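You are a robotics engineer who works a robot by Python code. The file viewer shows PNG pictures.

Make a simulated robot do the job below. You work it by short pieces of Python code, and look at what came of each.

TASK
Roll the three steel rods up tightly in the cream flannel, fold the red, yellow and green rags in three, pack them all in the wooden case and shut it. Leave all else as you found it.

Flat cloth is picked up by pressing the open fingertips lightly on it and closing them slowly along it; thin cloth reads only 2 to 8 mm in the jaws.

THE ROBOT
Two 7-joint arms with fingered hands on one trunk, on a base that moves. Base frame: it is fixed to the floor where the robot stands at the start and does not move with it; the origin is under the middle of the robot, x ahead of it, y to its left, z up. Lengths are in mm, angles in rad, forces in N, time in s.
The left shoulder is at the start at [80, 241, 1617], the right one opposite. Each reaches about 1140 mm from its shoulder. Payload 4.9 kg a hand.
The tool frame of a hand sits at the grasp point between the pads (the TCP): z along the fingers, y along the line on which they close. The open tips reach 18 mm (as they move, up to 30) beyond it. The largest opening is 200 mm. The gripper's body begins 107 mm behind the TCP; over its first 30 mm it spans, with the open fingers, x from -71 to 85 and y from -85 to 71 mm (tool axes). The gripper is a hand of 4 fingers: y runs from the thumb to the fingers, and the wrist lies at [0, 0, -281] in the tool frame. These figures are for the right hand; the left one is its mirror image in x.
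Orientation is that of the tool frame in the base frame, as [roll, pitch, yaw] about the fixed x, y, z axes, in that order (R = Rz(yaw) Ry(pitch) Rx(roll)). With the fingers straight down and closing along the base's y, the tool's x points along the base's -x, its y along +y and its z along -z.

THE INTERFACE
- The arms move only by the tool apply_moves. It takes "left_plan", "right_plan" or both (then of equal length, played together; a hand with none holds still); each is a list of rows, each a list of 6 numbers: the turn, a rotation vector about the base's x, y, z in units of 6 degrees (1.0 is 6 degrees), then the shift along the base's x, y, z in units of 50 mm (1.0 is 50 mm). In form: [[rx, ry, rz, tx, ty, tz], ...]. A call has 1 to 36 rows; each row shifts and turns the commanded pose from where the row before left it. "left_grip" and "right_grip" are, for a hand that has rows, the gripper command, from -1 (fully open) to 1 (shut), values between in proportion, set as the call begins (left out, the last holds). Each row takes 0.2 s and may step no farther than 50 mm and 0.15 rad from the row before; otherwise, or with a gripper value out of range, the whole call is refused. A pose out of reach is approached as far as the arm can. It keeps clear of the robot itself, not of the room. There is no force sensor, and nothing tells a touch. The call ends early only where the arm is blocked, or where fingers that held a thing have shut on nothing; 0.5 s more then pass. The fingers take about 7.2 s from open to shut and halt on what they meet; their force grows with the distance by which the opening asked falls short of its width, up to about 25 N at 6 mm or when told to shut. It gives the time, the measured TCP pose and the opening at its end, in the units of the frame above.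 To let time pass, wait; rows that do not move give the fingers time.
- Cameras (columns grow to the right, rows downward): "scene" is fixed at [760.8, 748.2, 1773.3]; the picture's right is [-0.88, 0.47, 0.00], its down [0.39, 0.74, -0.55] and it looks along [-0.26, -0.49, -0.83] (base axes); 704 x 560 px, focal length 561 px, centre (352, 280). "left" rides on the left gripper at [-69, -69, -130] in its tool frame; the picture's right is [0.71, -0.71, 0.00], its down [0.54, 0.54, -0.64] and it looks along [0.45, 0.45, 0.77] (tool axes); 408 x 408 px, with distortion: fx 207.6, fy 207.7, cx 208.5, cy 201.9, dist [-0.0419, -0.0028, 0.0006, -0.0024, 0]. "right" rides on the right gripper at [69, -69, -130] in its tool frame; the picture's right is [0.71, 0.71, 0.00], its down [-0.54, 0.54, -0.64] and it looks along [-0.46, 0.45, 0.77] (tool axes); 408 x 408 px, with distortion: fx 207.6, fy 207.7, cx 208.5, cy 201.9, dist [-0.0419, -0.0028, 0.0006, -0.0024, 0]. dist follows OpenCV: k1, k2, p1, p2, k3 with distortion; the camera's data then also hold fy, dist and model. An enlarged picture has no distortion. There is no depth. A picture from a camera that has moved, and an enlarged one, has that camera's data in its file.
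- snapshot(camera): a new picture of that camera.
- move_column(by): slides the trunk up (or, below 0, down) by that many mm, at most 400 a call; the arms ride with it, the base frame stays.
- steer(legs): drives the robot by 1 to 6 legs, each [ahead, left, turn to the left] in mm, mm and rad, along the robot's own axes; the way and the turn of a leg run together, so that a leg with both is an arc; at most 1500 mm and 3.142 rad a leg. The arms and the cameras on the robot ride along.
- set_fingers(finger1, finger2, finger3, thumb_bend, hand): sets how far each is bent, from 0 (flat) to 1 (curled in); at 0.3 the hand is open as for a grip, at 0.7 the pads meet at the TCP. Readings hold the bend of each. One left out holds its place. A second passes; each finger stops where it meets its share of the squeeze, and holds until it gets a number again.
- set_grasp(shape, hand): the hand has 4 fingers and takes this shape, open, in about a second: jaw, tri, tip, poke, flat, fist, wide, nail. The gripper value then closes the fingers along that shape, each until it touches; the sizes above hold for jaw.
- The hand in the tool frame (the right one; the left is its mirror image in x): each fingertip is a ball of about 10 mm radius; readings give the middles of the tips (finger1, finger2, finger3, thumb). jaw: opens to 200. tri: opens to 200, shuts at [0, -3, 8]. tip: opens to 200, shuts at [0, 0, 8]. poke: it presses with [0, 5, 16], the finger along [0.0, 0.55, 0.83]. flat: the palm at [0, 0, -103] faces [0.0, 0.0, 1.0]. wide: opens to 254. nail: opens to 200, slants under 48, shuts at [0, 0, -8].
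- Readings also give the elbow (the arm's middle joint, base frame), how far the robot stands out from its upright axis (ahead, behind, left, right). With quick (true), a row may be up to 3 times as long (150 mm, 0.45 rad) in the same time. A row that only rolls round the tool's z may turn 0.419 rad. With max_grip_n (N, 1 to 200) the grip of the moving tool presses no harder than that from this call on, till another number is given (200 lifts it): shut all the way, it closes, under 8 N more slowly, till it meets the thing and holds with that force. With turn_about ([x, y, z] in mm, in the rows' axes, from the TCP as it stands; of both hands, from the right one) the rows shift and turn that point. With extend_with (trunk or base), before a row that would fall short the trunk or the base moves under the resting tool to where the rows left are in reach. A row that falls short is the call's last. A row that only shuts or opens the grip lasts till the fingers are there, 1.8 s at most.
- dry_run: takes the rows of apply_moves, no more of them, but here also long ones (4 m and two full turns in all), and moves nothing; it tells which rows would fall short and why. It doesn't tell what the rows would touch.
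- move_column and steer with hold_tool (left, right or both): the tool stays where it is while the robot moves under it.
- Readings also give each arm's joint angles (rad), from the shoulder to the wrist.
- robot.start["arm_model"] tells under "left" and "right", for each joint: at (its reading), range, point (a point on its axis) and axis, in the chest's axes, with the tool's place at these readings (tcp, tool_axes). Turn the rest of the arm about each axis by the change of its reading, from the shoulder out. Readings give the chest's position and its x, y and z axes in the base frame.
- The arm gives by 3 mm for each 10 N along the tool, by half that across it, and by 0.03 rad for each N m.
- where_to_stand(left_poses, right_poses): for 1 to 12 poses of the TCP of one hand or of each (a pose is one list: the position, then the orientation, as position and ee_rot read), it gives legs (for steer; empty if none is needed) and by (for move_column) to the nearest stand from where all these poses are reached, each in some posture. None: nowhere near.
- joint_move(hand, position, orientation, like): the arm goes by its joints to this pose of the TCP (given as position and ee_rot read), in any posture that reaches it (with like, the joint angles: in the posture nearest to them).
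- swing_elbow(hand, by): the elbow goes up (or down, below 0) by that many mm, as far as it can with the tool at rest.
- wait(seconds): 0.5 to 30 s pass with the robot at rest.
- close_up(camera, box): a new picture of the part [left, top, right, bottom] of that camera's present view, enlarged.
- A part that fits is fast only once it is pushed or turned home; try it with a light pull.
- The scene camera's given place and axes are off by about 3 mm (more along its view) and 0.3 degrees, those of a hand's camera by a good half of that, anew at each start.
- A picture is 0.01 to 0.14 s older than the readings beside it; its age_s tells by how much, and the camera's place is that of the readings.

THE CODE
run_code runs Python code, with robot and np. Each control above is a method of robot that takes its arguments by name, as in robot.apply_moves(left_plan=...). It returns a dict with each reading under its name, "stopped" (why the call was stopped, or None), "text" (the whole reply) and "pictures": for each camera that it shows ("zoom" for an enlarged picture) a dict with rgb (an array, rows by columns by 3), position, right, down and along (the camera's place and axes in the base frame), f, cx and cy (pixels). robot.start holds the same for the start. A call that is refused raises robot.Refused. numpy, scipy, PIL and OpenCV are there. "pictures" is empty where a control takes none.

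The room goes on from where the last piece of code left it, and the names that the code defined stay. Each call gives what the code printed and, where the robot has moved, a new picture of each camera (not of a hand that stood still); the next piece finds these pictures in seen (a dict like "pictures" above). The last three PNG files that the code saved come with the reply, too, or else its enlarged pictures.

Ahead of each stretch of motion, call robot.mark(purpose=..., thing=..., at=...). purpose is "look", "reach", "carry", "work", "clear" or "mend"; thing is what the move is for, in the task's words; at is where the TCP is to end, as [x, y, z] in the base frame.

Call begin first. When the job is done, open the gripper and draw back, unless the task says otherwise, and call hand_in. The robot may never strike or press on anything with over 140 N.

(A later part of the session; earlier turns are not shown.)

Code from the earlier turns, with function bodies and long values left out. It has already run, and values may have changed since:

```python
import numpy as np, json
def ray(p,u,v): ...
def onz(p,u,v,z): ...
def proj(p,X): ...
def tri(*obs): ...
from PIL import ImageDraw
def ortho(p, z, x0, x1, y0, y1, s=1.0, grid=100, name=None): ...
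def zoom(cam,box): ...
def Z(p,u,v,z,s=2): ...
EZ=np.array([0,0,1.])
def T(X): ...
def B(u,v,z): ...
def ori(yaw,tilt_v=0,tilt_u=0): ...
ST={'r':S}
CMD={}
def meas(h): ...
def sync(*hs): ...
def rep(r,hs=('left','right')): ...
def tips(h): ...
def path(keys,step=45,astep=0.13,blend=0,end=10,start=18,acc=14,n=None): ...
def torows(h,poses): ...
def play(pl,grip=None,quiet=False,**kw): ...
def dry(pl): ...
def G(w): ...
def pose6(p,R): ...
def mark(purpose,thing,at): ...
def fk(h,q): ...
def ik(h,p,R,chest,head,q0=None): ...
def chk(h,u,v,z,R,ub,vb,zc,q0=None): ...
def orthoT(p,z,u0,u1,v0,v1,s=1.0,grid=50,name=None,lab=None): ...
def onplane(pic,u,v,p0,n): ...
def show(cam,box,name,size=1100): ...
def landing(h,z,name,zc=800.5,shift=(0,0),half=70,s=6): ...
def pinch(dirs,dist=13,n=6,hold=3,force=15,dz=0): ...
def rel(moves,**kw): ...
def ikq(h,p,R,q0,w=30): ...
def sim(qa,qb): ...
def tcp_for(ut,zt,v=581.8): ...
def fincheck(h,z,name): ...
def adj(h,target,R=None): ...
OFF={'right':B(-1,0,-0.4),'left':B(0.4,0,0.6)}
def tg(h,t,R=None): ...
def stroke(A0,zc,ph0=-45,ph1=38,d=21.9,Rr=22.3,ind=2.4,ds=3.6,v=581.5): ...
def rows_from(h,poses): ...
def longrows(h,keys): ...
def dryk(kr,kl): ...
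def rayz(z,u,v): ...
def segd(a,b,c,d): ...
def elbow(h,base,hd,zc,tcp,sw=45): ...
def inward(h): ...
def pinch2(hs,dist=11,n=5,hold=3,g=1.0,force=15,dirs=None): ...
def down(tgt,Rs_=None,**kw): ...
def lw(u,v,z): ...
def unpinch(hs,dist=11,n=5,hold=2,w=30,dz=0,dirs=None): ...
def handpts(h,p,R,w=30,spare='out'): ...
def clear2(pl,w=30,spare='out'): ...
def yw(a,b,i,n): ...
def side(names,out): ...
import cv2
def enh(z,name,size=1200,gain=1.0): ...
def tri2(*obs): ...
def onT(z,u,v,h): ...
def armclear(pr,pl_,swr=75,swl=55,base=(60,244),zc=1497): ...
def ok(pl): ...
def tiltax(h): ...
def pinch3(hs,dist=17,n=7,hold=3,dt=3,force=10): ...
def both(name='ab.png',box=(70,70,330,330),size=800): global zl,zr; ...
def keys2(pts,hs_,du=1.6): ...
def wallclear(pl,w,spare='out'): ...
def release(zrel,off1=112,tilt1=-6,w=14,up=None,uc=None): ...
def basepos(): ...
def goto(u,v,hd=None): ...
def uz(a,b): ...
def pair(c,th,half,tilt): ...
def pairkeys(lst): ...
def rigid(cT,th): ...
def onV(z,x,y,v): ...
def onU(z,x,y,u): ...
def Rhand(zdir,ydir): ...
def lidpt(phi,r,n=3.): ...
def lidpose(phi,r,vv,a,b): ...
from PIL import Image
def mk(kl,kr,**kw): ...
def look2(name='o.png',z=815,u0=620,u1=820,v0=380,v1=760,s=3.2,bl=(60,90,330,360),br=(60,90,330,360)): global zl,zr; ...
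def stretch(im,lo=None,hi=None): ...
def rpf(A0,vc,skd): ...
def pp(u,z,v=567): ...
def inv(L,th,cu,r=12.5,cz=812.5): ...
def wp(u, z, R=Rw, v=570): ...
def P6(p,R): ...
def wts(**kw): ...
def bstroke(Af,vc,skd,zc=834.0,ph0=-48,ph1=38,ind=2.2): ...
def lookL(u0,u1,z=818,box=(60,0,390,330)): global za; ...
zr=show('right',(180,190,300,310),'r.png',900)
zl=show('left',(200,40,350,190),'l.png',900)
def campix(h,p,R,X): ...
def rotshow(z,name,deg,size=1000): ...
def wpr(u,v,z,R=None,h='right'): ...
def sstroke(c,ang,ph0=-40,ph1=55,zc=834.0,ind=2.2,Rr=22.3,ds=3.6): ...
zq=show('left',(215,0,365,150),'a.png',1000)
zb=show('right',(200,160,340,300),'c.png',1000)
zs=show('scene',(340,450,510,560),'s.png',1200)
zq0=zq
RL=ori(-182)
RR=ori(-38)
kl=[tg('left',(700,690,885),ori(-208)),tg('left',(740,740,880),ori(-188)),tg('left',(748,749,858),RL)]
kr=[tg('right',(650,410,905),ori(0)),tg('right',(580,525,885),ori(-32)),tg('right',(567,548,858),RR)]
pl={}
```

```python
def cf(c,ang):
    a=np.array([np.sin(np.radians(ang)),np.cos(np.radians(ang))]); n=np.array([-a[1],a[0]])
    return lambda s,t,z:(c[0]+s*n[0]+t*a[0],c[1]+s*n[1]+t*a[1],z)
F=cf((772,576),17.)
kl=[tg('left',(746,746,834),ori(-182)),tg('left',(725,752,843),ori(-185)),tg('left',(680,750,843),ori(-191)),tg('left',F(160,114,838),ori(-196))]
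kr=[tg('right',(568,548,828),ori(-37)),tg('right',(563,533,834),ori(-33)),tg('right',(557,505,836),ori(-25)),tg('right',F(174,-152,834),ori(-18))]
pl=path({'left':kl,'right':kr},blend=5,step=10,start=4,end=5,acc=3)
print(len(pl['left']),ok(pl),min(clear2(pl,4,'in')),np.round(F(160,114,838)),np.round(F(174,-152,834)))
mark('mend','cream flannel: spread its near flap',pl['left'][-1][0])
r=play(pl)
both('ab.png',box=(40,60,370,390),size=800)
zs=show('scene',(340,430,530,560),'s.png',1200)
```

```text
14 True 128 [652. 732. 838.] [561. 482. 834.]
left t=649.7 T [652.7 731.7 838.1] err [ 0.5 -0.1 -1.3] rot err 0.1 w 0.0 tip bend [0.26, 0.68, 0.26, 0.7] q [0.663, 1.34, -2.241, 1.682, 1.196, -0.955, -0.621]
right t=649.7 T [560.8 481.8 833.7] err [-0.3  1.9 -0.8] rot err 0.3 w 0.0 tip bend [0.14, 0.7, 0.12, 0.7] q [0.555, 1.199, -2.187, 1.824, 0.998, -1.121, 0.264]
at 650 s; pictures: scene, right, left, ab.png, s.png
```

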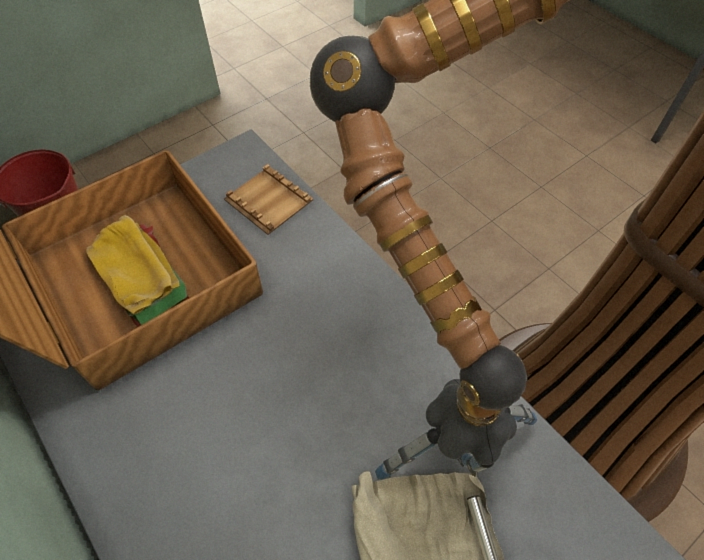

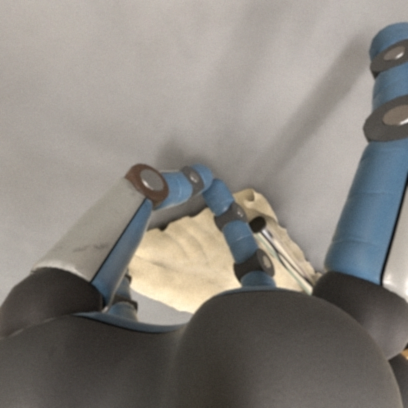

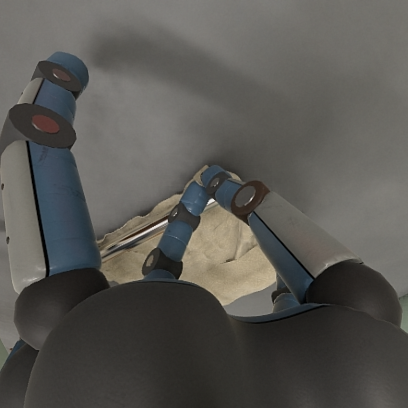

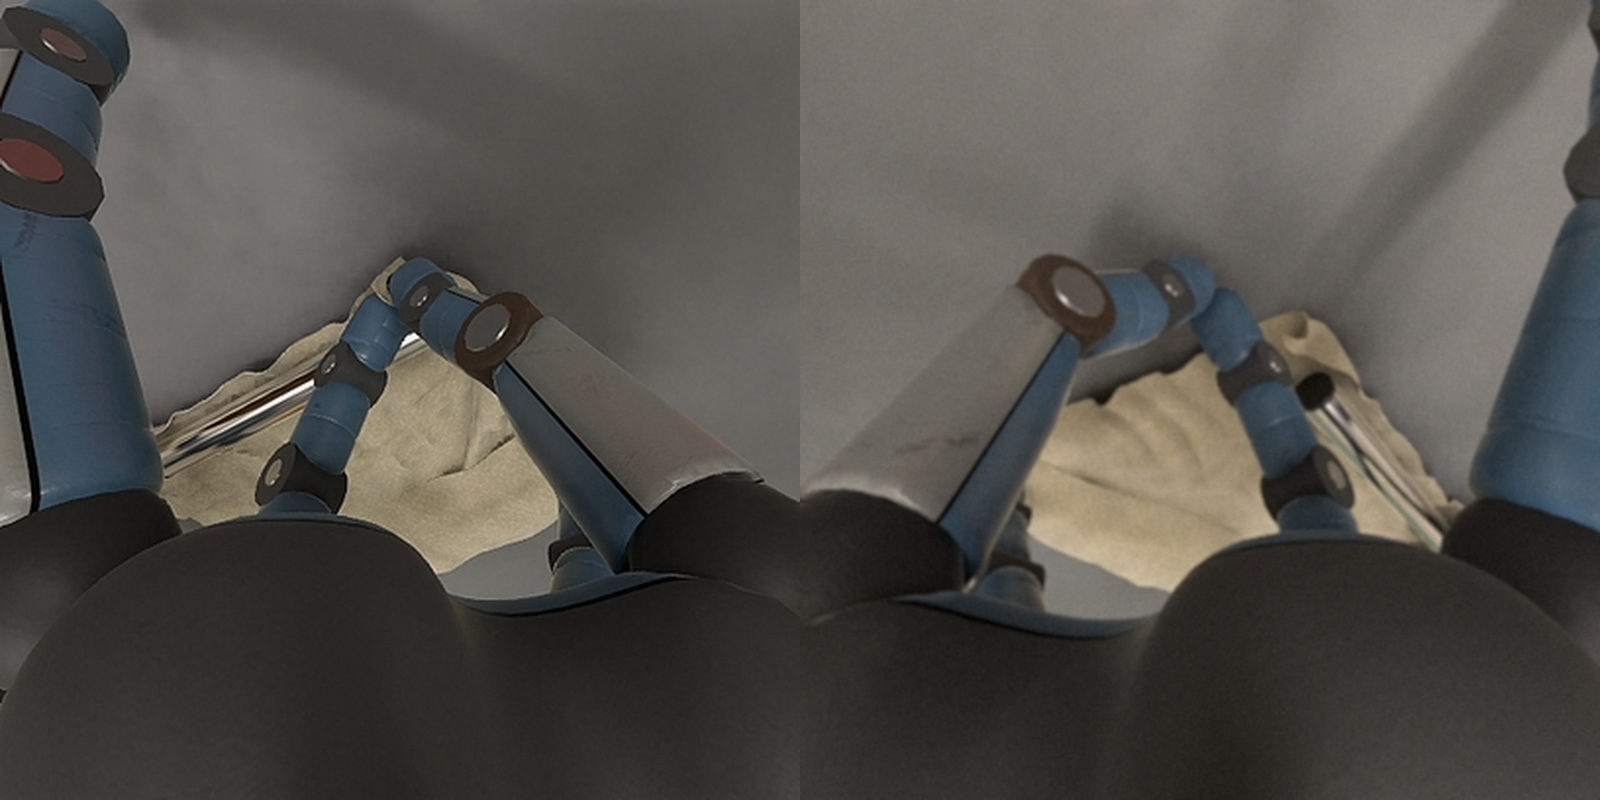

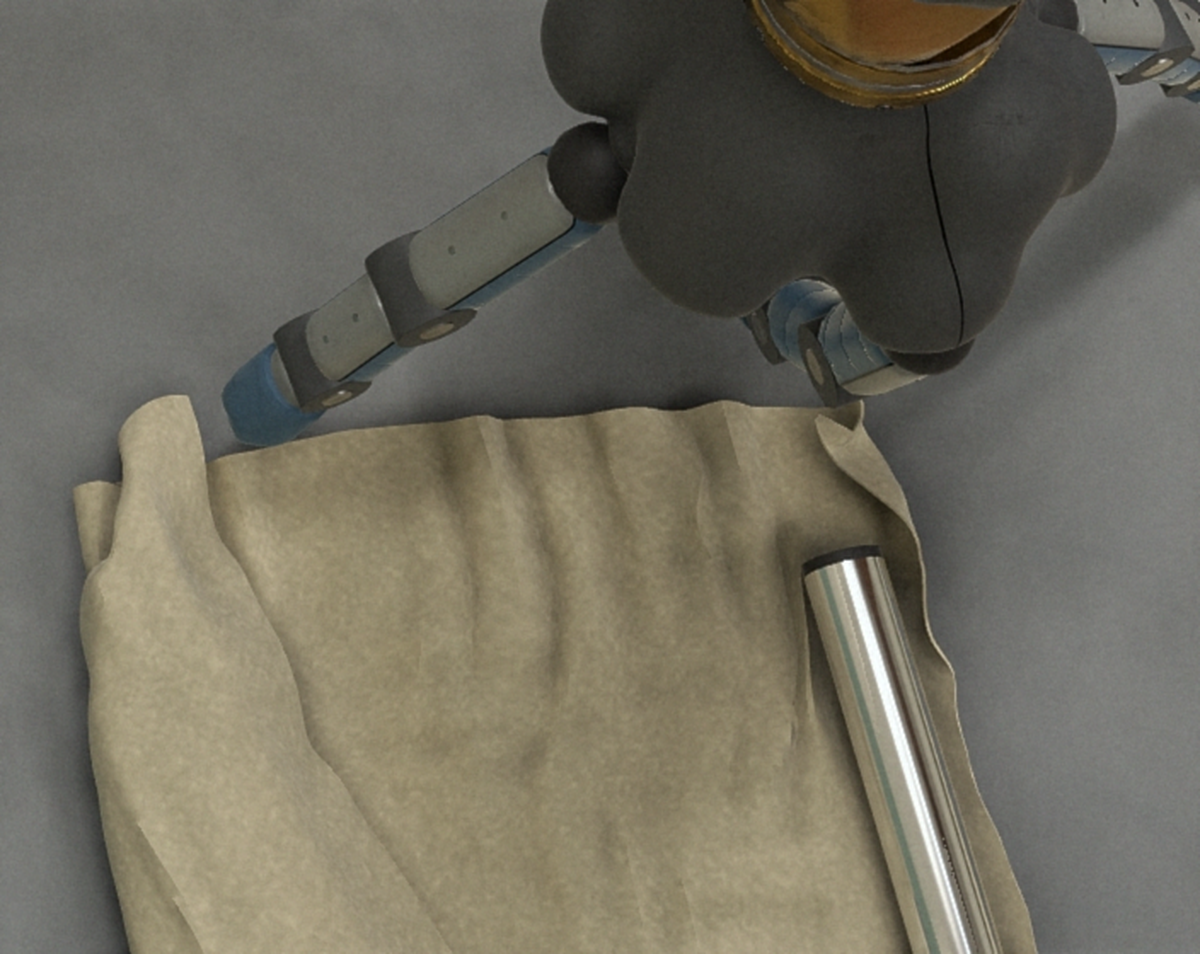

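```python
zl=zoom('left',(60,120,320,380)); zr=zoom('right',(100,120,360,380))
a=orthoT(zl,803,540,850,410,780,s=3,grid=20); b=orthoT(zs,803,540,850,410,780,s=3,grid=20)
stretch(a).save('a.png'); stretch(b).save('b.png')
za=show('left',(150,140,300,310),'c.png',1000)
```

```text
at 650 s; pictures: a.png, b.png, c.png
```

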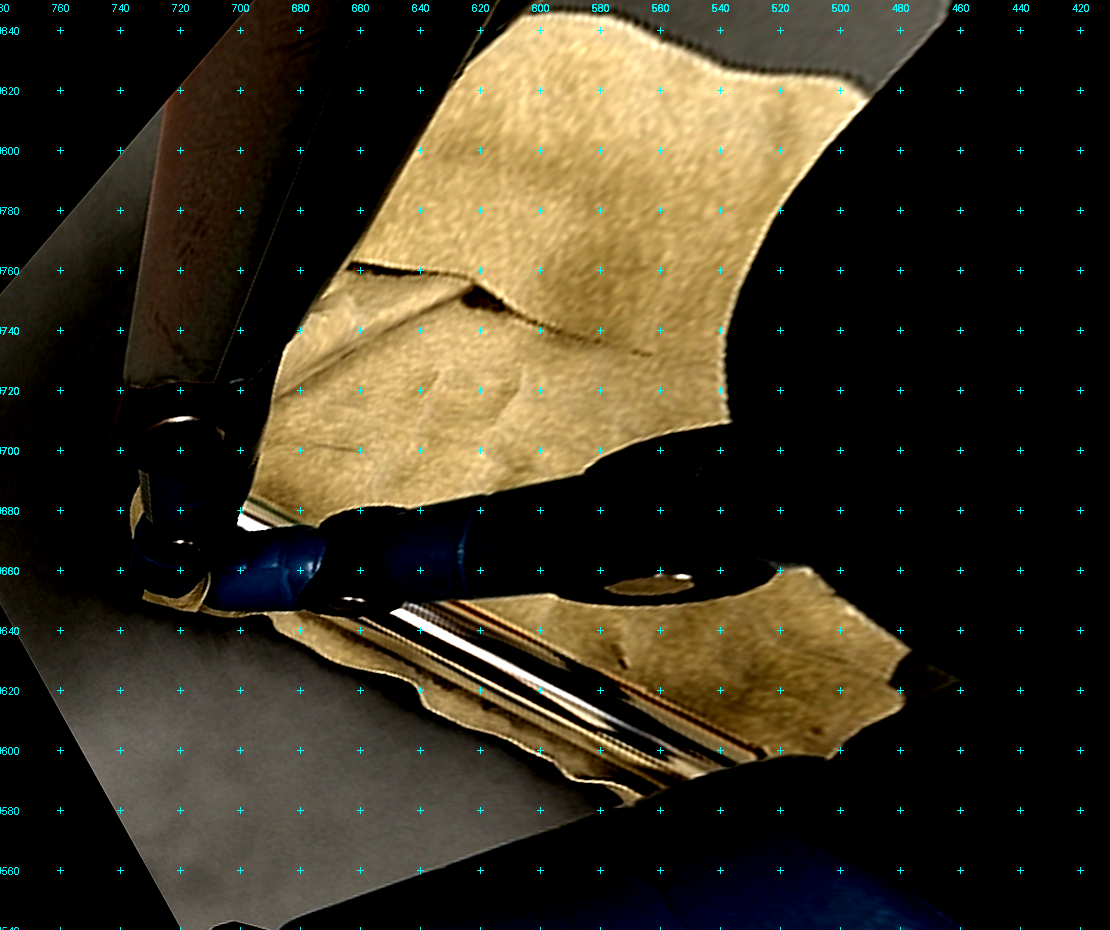

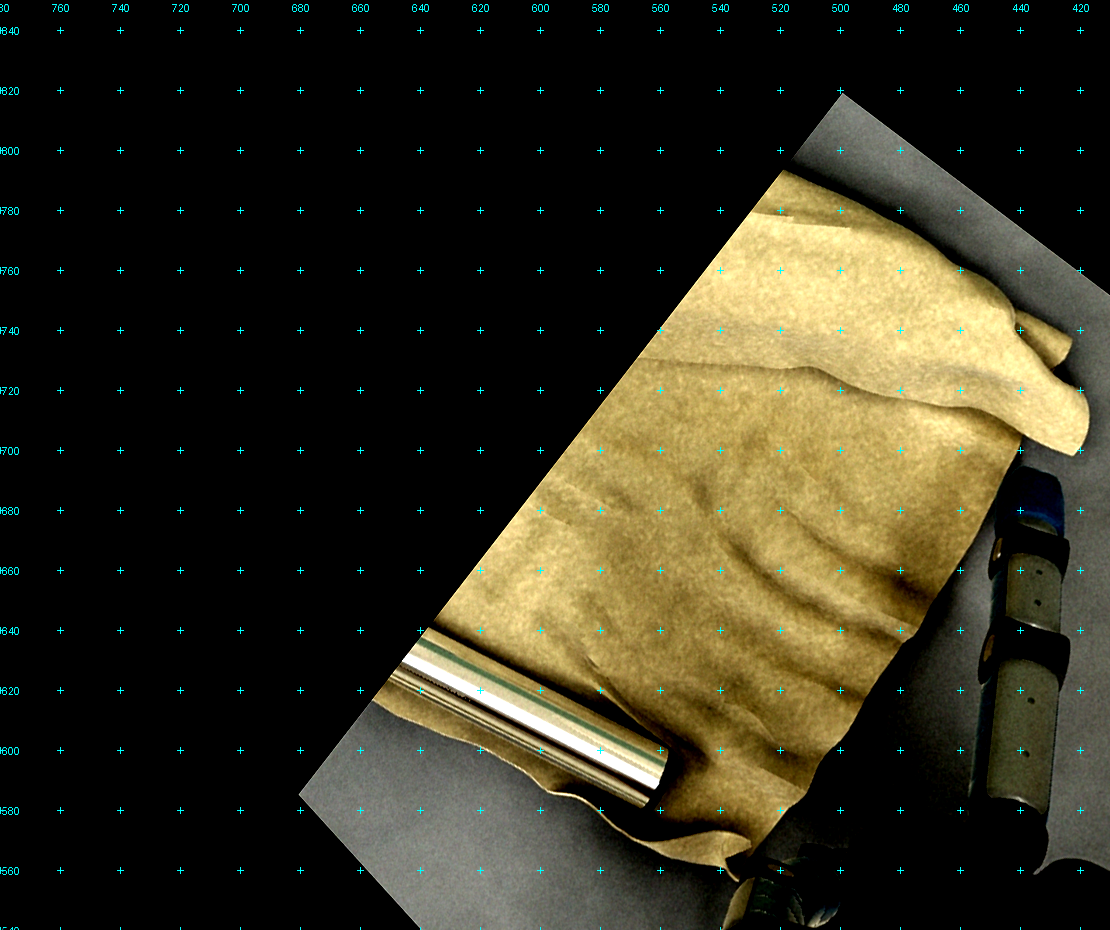

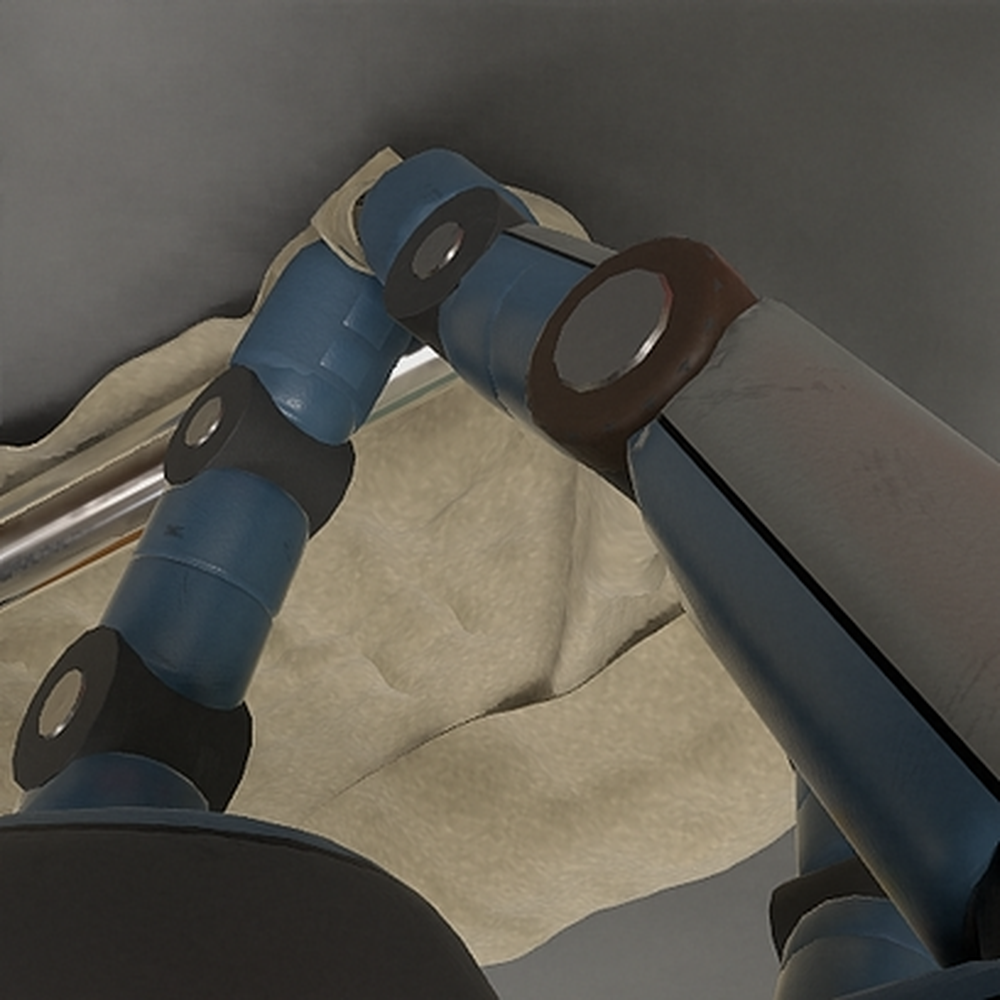

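```python
OFF['left']=meas('left')[0]-CMD['left'][0]
mark('clear','cream flannel',B(645,745,870))
p,R=CMD['left'];d=-inward('left'); pr,Rr0=CMD['right']
rowsL=[(p+d*min(14,3.2*(i+1))+B(-1.2*min(i+1,5),0,0)+EZ*z,R) for i,z in enumerate((-1,-2,-2,-1,2,9,20))]
plr=path({'right':[tg('right',(562,470,865),ori(-15)),tg('right',(585,380,895),ori(3))]},blend=10,n=7,step=30,start=10,end=20,acc=5)
r=play({'left':rowsL,'right':plr['right']},grip={'left':G(60),'right':G(34)},quiet=True)
Rp=ori(-117)
pl=path({'left':[tg('left',(640,725,888),ori(-175)),tg('left',(635,650,885),Rp)],'right':[tg('right',(600,335,905),ori(12)),tg('right',(620,290,912),ori(20))]},blend=12,step=30,start=16,end=8,acc=8)
print(len(pl['left']),ok(pl),clear2(pl,60))
mark('mend','steel rod: set it beside the other two',pl['left'][-1][0])
r=play(pl,grip={'left':G(100)})
zl=show('left',(30,20,400,390),'a.png',1000)
stretch(orthoT(zl,812,540,850,410,790,s=3.2,grid=20)).save('b.png')
```

```text
13 True [213, 218, 227, 232, 232, 234, 233, 213, 195, 178, 165, 158, 155]
left t=655.4 T [635.5 650.3 885.3] err [ 0.9  0.2 -1. ] rot err 0.3 w 98.8 tip bend [0.0, 0.5, 0.0, 0.5] q [0.661, 1.192, -2.012, 1.775, 1.079, -1.253, 0.819]
right t=655.4 T [619.9 290.1 911.9] err [-0.1  1.8 -0.6] rot err 0.1 w 34.0 tip bend [0.0, 0.63, 0.0, 0.63] q [0.836, 1.506, -2.255, 1.908, 1.227, -0.96, -0.717]
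at 655 s; pictures: scene, right, left, a.png, b.png
```

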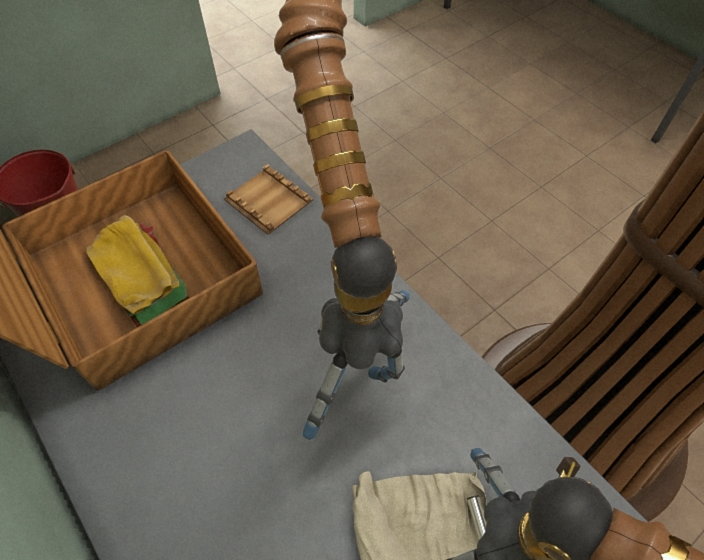

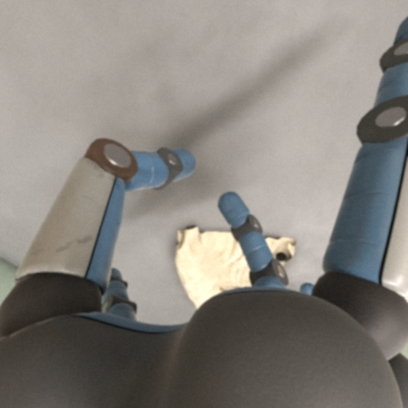

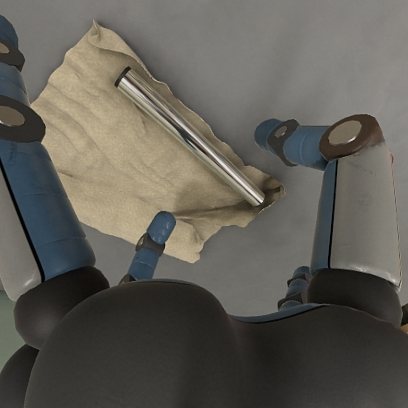

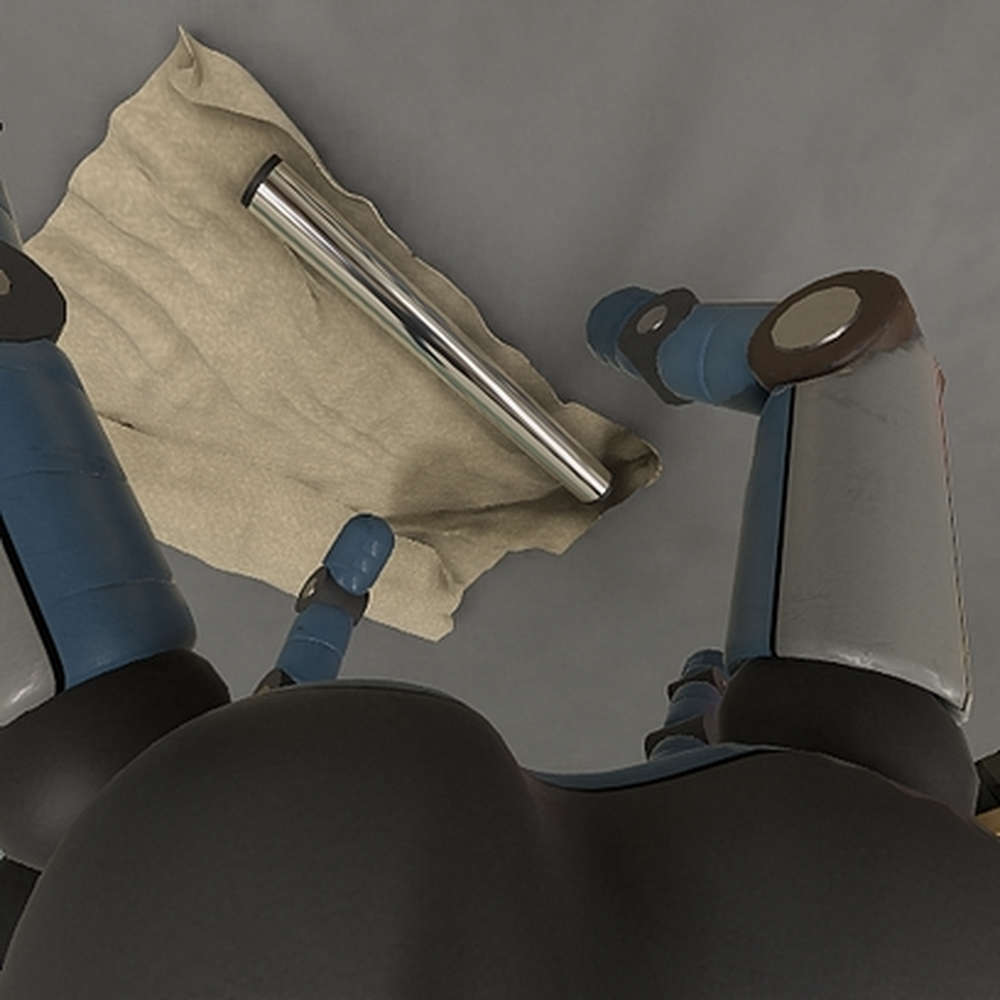

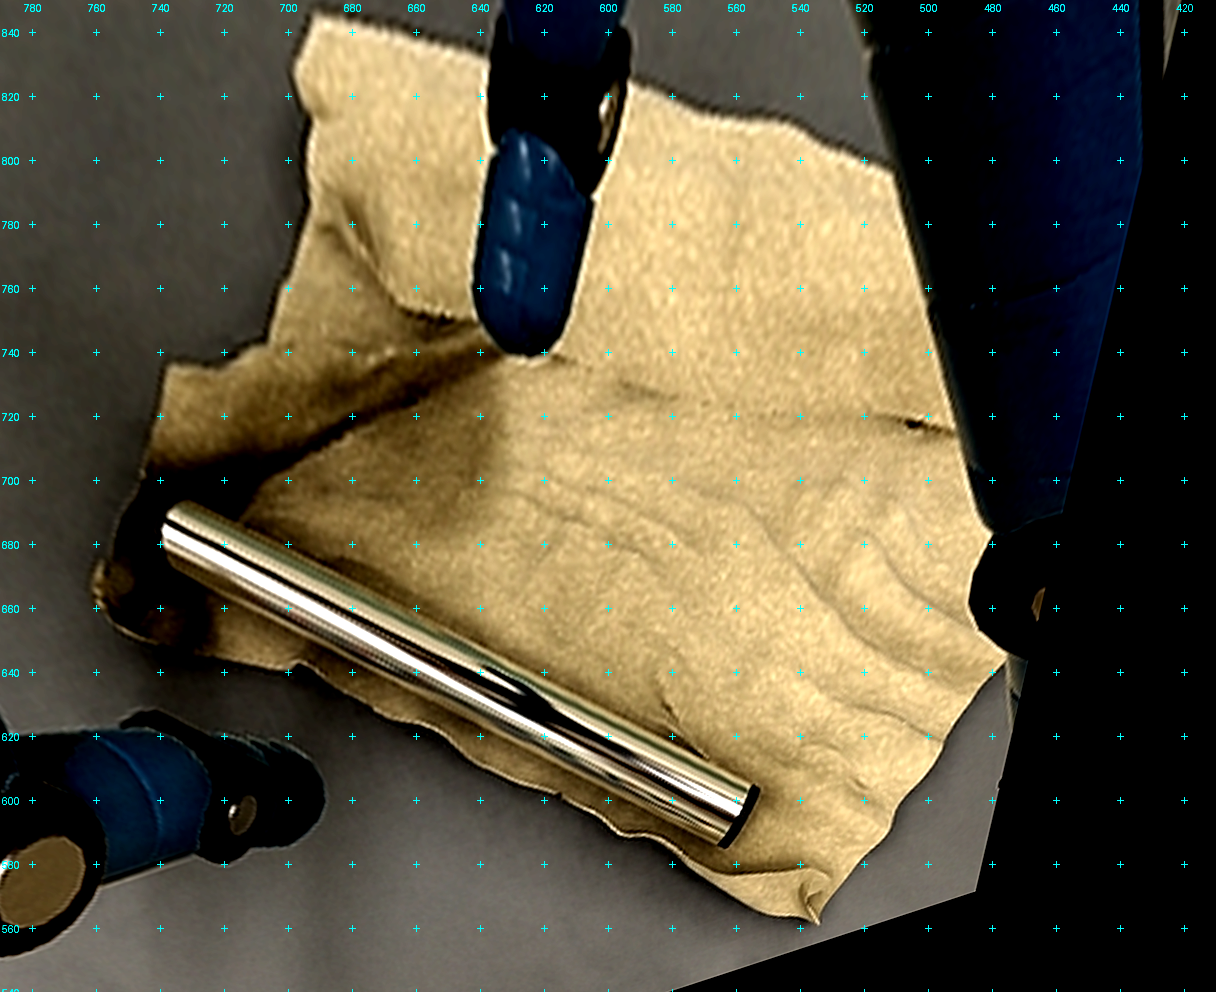

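```python
zs=show('scene',(345,465,425,545),'s.png',1000)
def hp(im,sig=25,g=6):
    a=np.array(im.convert('L')).astype(np.float32); b=cv2.GaussianBlur(a,(0,0),2.0); c=cv2.GaussianBlur(a,(0,0),sig)
    return Image.fromarray(np.clip(128+g*(b-c),0,255).astype(np.uint8))
stretch(orthoT(zs,820,680,830,410,570,s=6,grid=10)).save('s.png')
zb=show('right',(165,215,245,300),'c.png',1000); stretch(Image.open('c.png')).save('c.png')
za=show('left',(140,215,230,275),'a.png',1100); stretch(Image.open('a.png')).save('a.png')
```

```text
at 655 s; pictures: s.png, c.png, a.png
```

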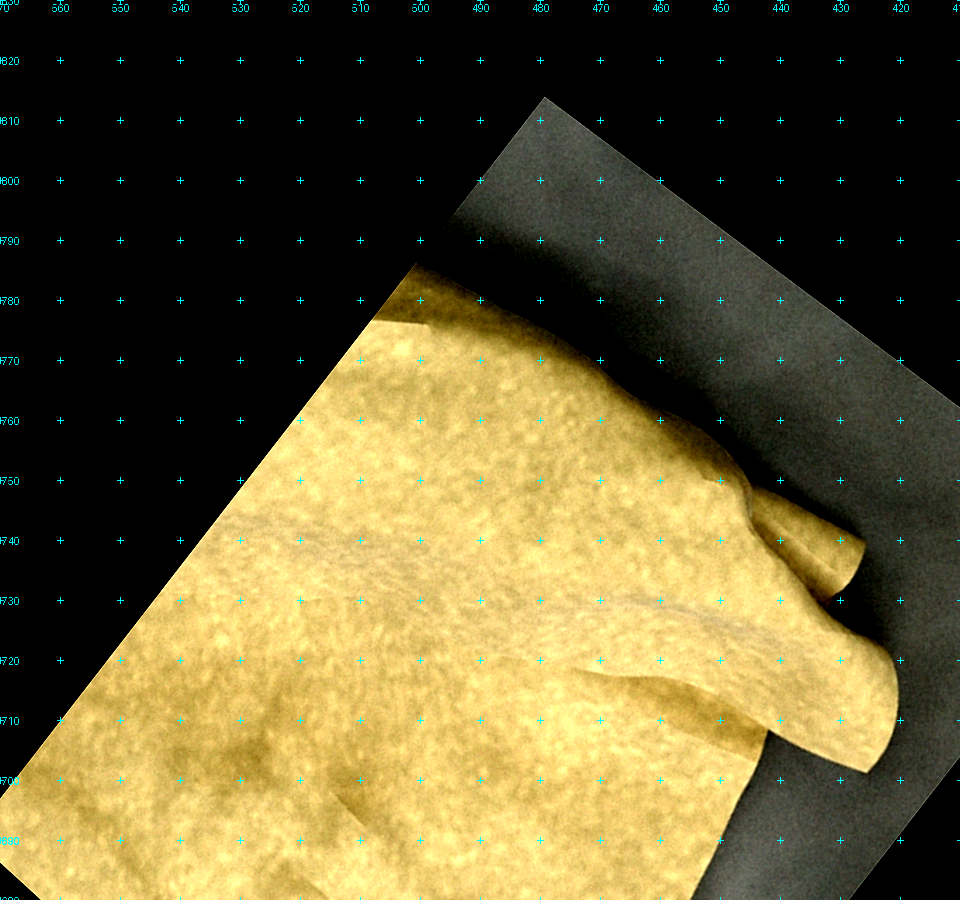

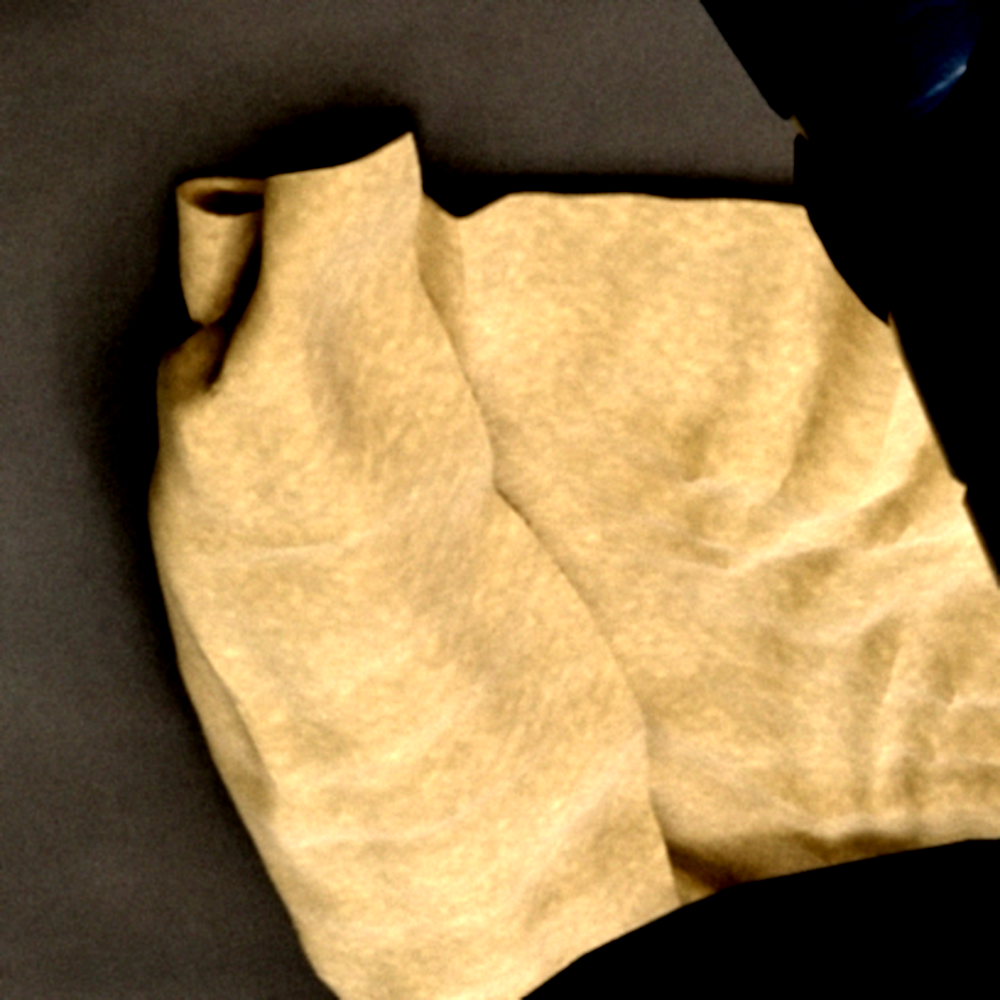

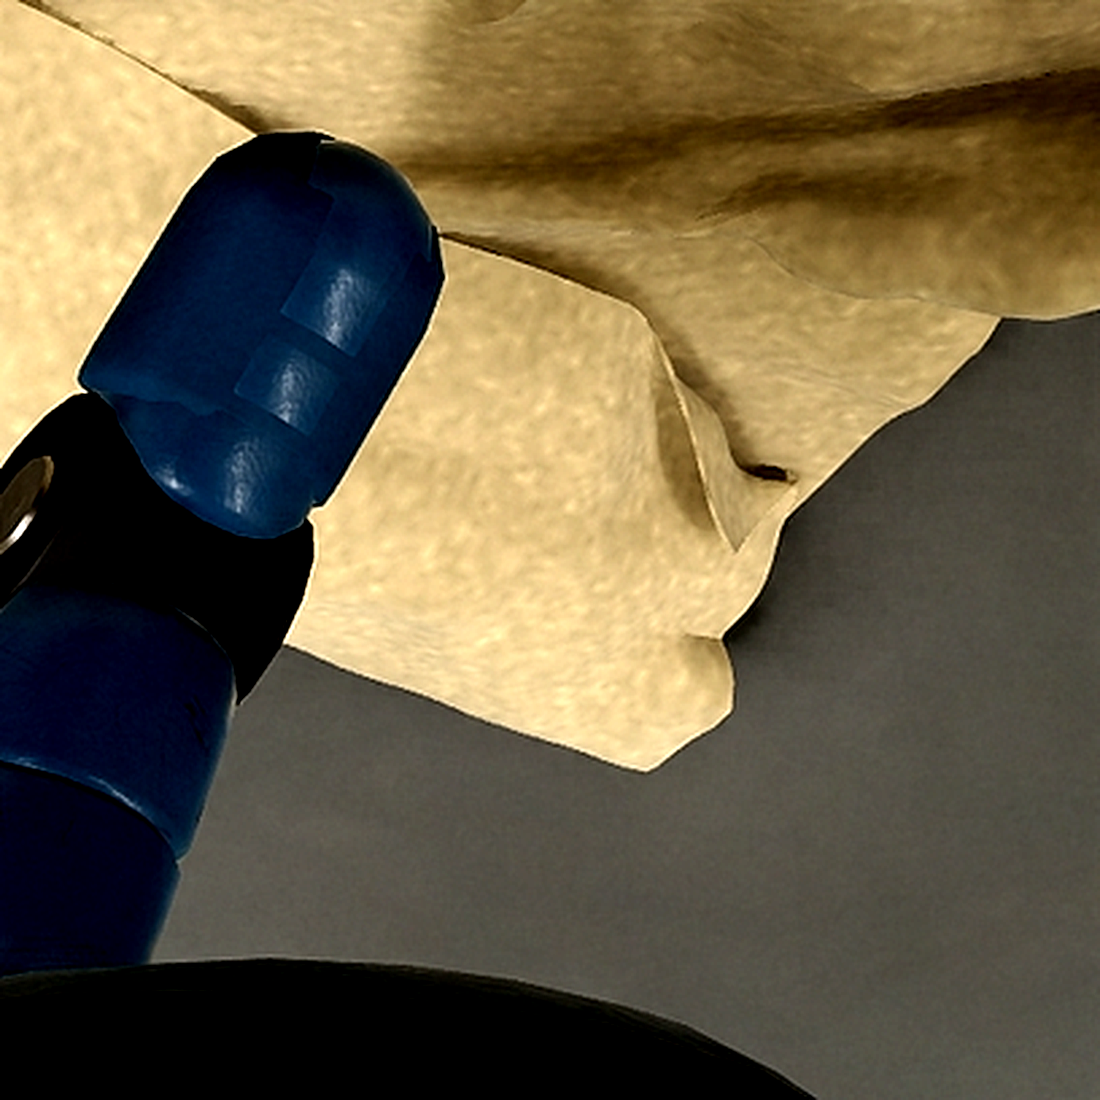

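```python
def toF(p,c=(775,576),ang=16.):
    a=np.array([np.sin(np.radians(ang)),np.cos(np.radians(ang))]); n=np.array([-a[1],a[0]]); d=np.array(p[:2])-c
    return np.round([d@n,d@a],1)
for px in ((205,560),(300,550),(395,535)): 
    p=onT(zb,*px,823.5); print(np.round(p,1),toF(p))
p=onT(zb,150,510,813); print('kink',np.round(p,1),toF(p))
zq=show('left',(95,50,275,230),'a.png',1200)
z1=show('left',(105,65,155,115),'b.png',800); z2=show('left',(235,175,285,225),'c.png',800)
```

```text
[765.8 477.9 823.5] [-18.2 -96.8]
[750.8 481.8 823.5] [ -2.7 -97.2]
[735.4 484.5 823.5] [ 12.8 -98.9]
kink [775.8 475.3 813. ] [-28.5 -96.6]
at 655 s; pictures: a.png, b.png, c.png
```

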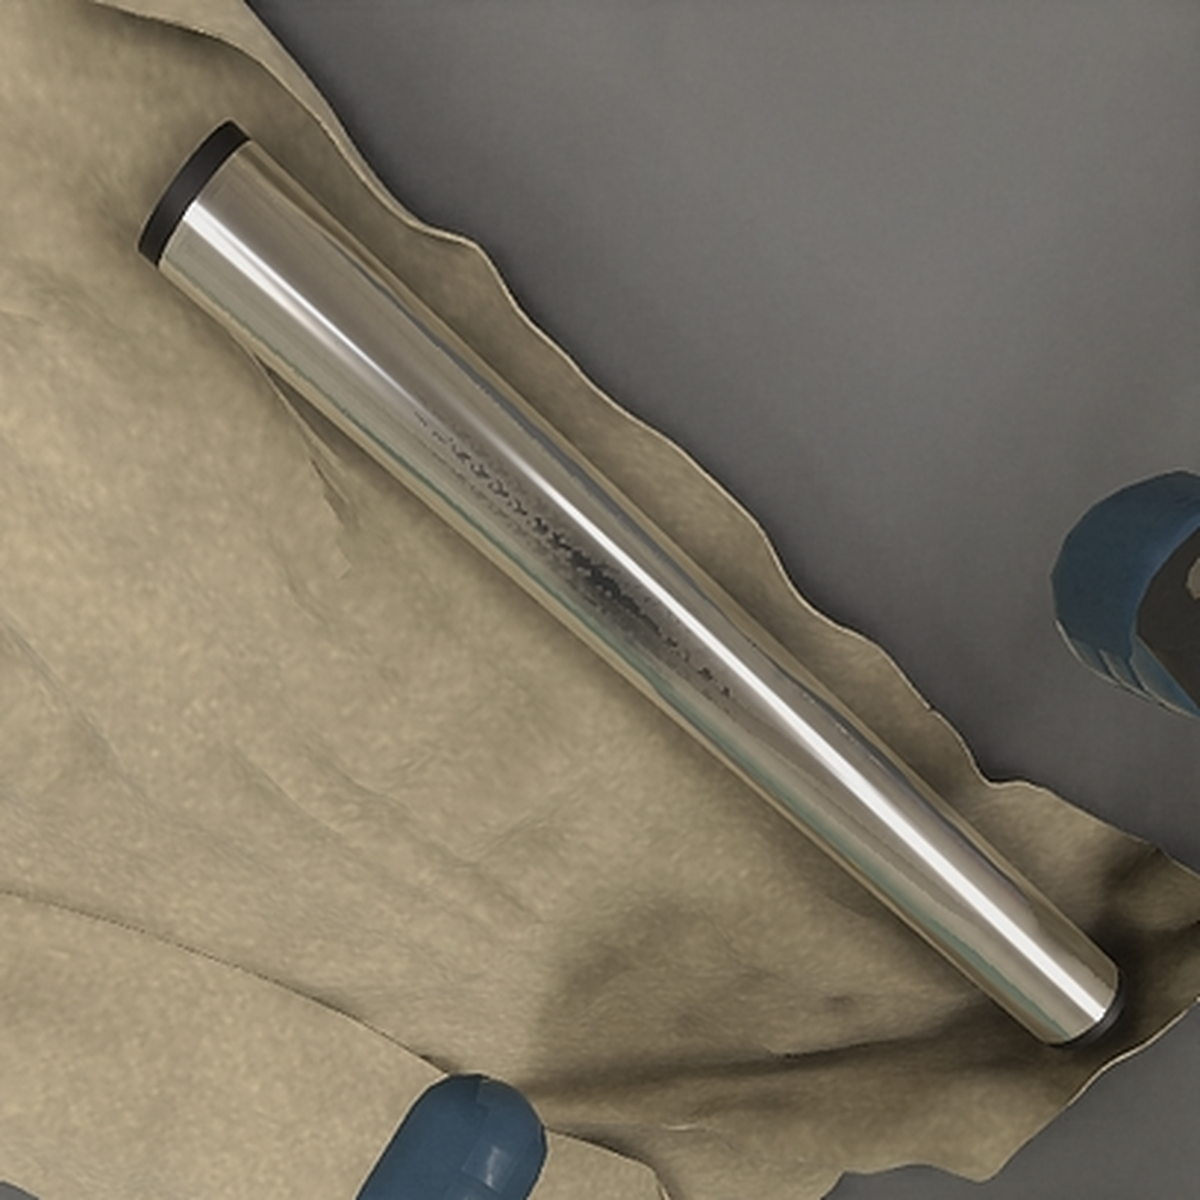

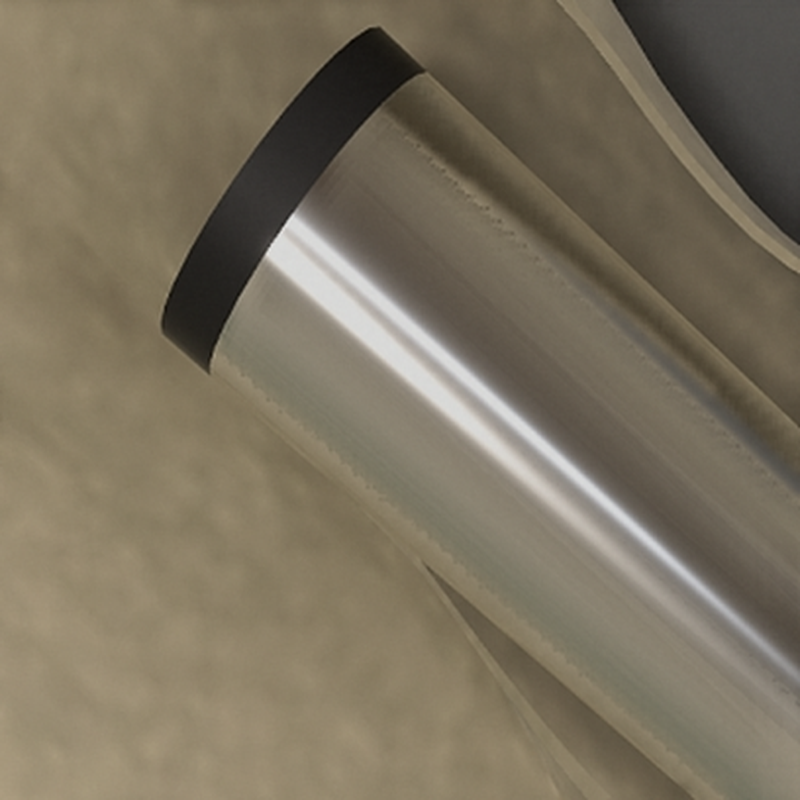

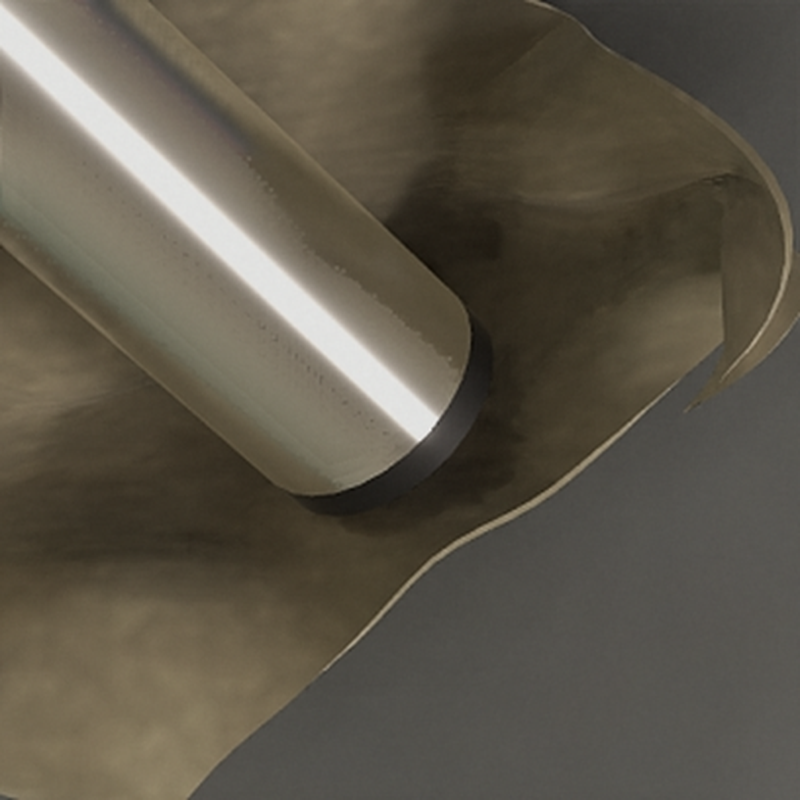

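```python
zc_=812.3
eR=(onT(z1,163,325,zc_)+onT(z1,380,27,zc_))/2; print('right end',np.round(eR,1),np.linalg.norm(onT(z1,163,325,zc_)-onT(z1,380,27,zc_)))
mL=(onT(z2,283,490,zc_)+onT(z2,462,300,zc_))/2; eLtop=onT(z2,452,465,zc_+10.9); print('left',np.round(mL,1),np.round(eLtop,1))
d=mL-eR; angR=np.degrees(np.arctan2(d[0],d[1])); axv=d/np.linalg.norm(d); Lr=(eLtop-eR)@axv; print(angR,Lr)
cR=eR+axv*Lr/2; print(np.round(cR,1))
r=robot.set_fingers(finger1=0.26,finger2=0.0,finger3=0.26,thumb_bend=0.0,hand='left'); ST['r']=r; rep(r,['left']); print(r['left_fingertips'])
```

```text
right end [593.9 558.1 812.3] 21.53678423935244
left [682.5 732.4 812.3] [679.1 735.5 823.2]
26.920365055619488 196.7275283995012
[638.5 645.8 812.3]
left t=656.7 T [635.4 650.1 885.3] err [ 0.9  0.  -1. ] rot err 0.3 w 145.7 fingers bend [0.19, 0.4, 0.12, 0.39] q [0.66, 1.192, -2.012, 1.775, 1.079, -1.253, 0.819]
[[-125.7, -0.5, 0.9], [-0.8, 85.2, 9.7], [135.1, 0.1, -4.0], [0.0, -99.5, 5.6]]
at 657 s; pictures: scene, left
```

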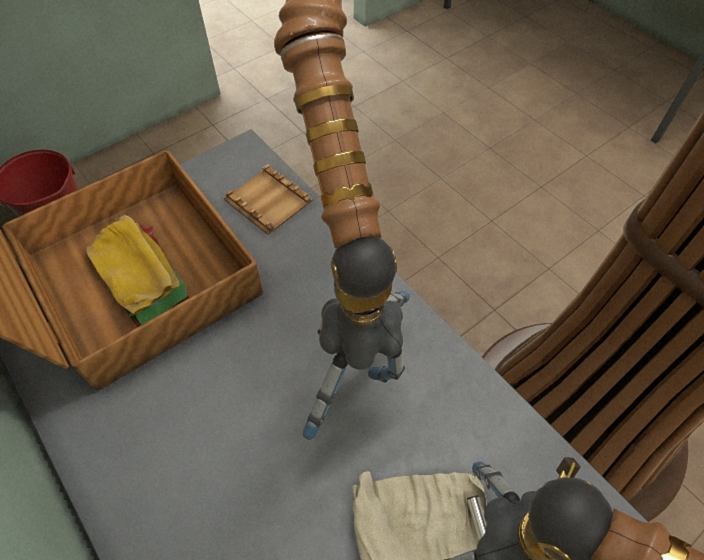

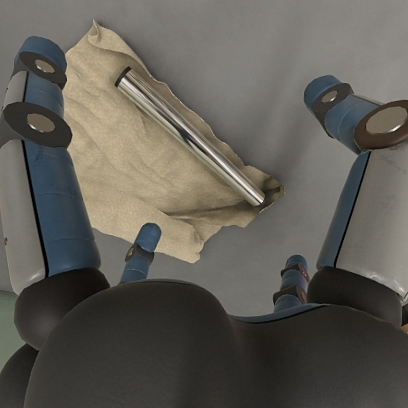

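```python
OFF['left']=meas('left')[0]-CMD['left'][0]
Rp=ori(-116.9)
mark('mend','steel rod: set it beside the other two',B(639,646.5,820))
r=play(path({'left':[tg('left',(638.8,646.6,865),Rp),tg('left',(638.8,646.6,840),Rp)]},blend=4,step=14,start=8,end=5,acc=4),max_grip_n=200)
print(r['left_fingertips'],np.round(tips('left'),1))
zl=show('left',(0,0,408,408),'a.png',1100)
im=orthoT(zl,812,560,720,520,780,s=4.5,grid=10);dr=ImageDraw.Draw(im)
for q in tips('left'):
    x=(780-q[1])*4.5;y=(720-q[0])*4.5; dr.ellipse([x-45,y-45,x+45,y+45],outline=(255,0,0))
im.save('b.png')
zb=show('right',(255,215,335,295),'c.png',800)
```

```text
left t=658.2 T [639.1 646.8 839.5] err [ 1.2  0.3 -1.5] rot err 0.2 w 169.2 fingers bend [0.26, 0.13, 0.15, 0.0] q [0.632, 1.134, -2.042, 1.676, 1.044, -1.197, 0.789]
[[-115.7, -0.2, 4.9], [-0.6, 136.1, -8.0], [130.6, -0.2, -0.4], [0.1, -142.4, -13.3]] [[586.5 543.8 834.1]
 [760.2 584.6 847.3]
 [698.1 763.4 840.4]
 [512.2 711.4 853. ]]
at 658 s; pictures: scene, left, a.png, b.png, c.png
```

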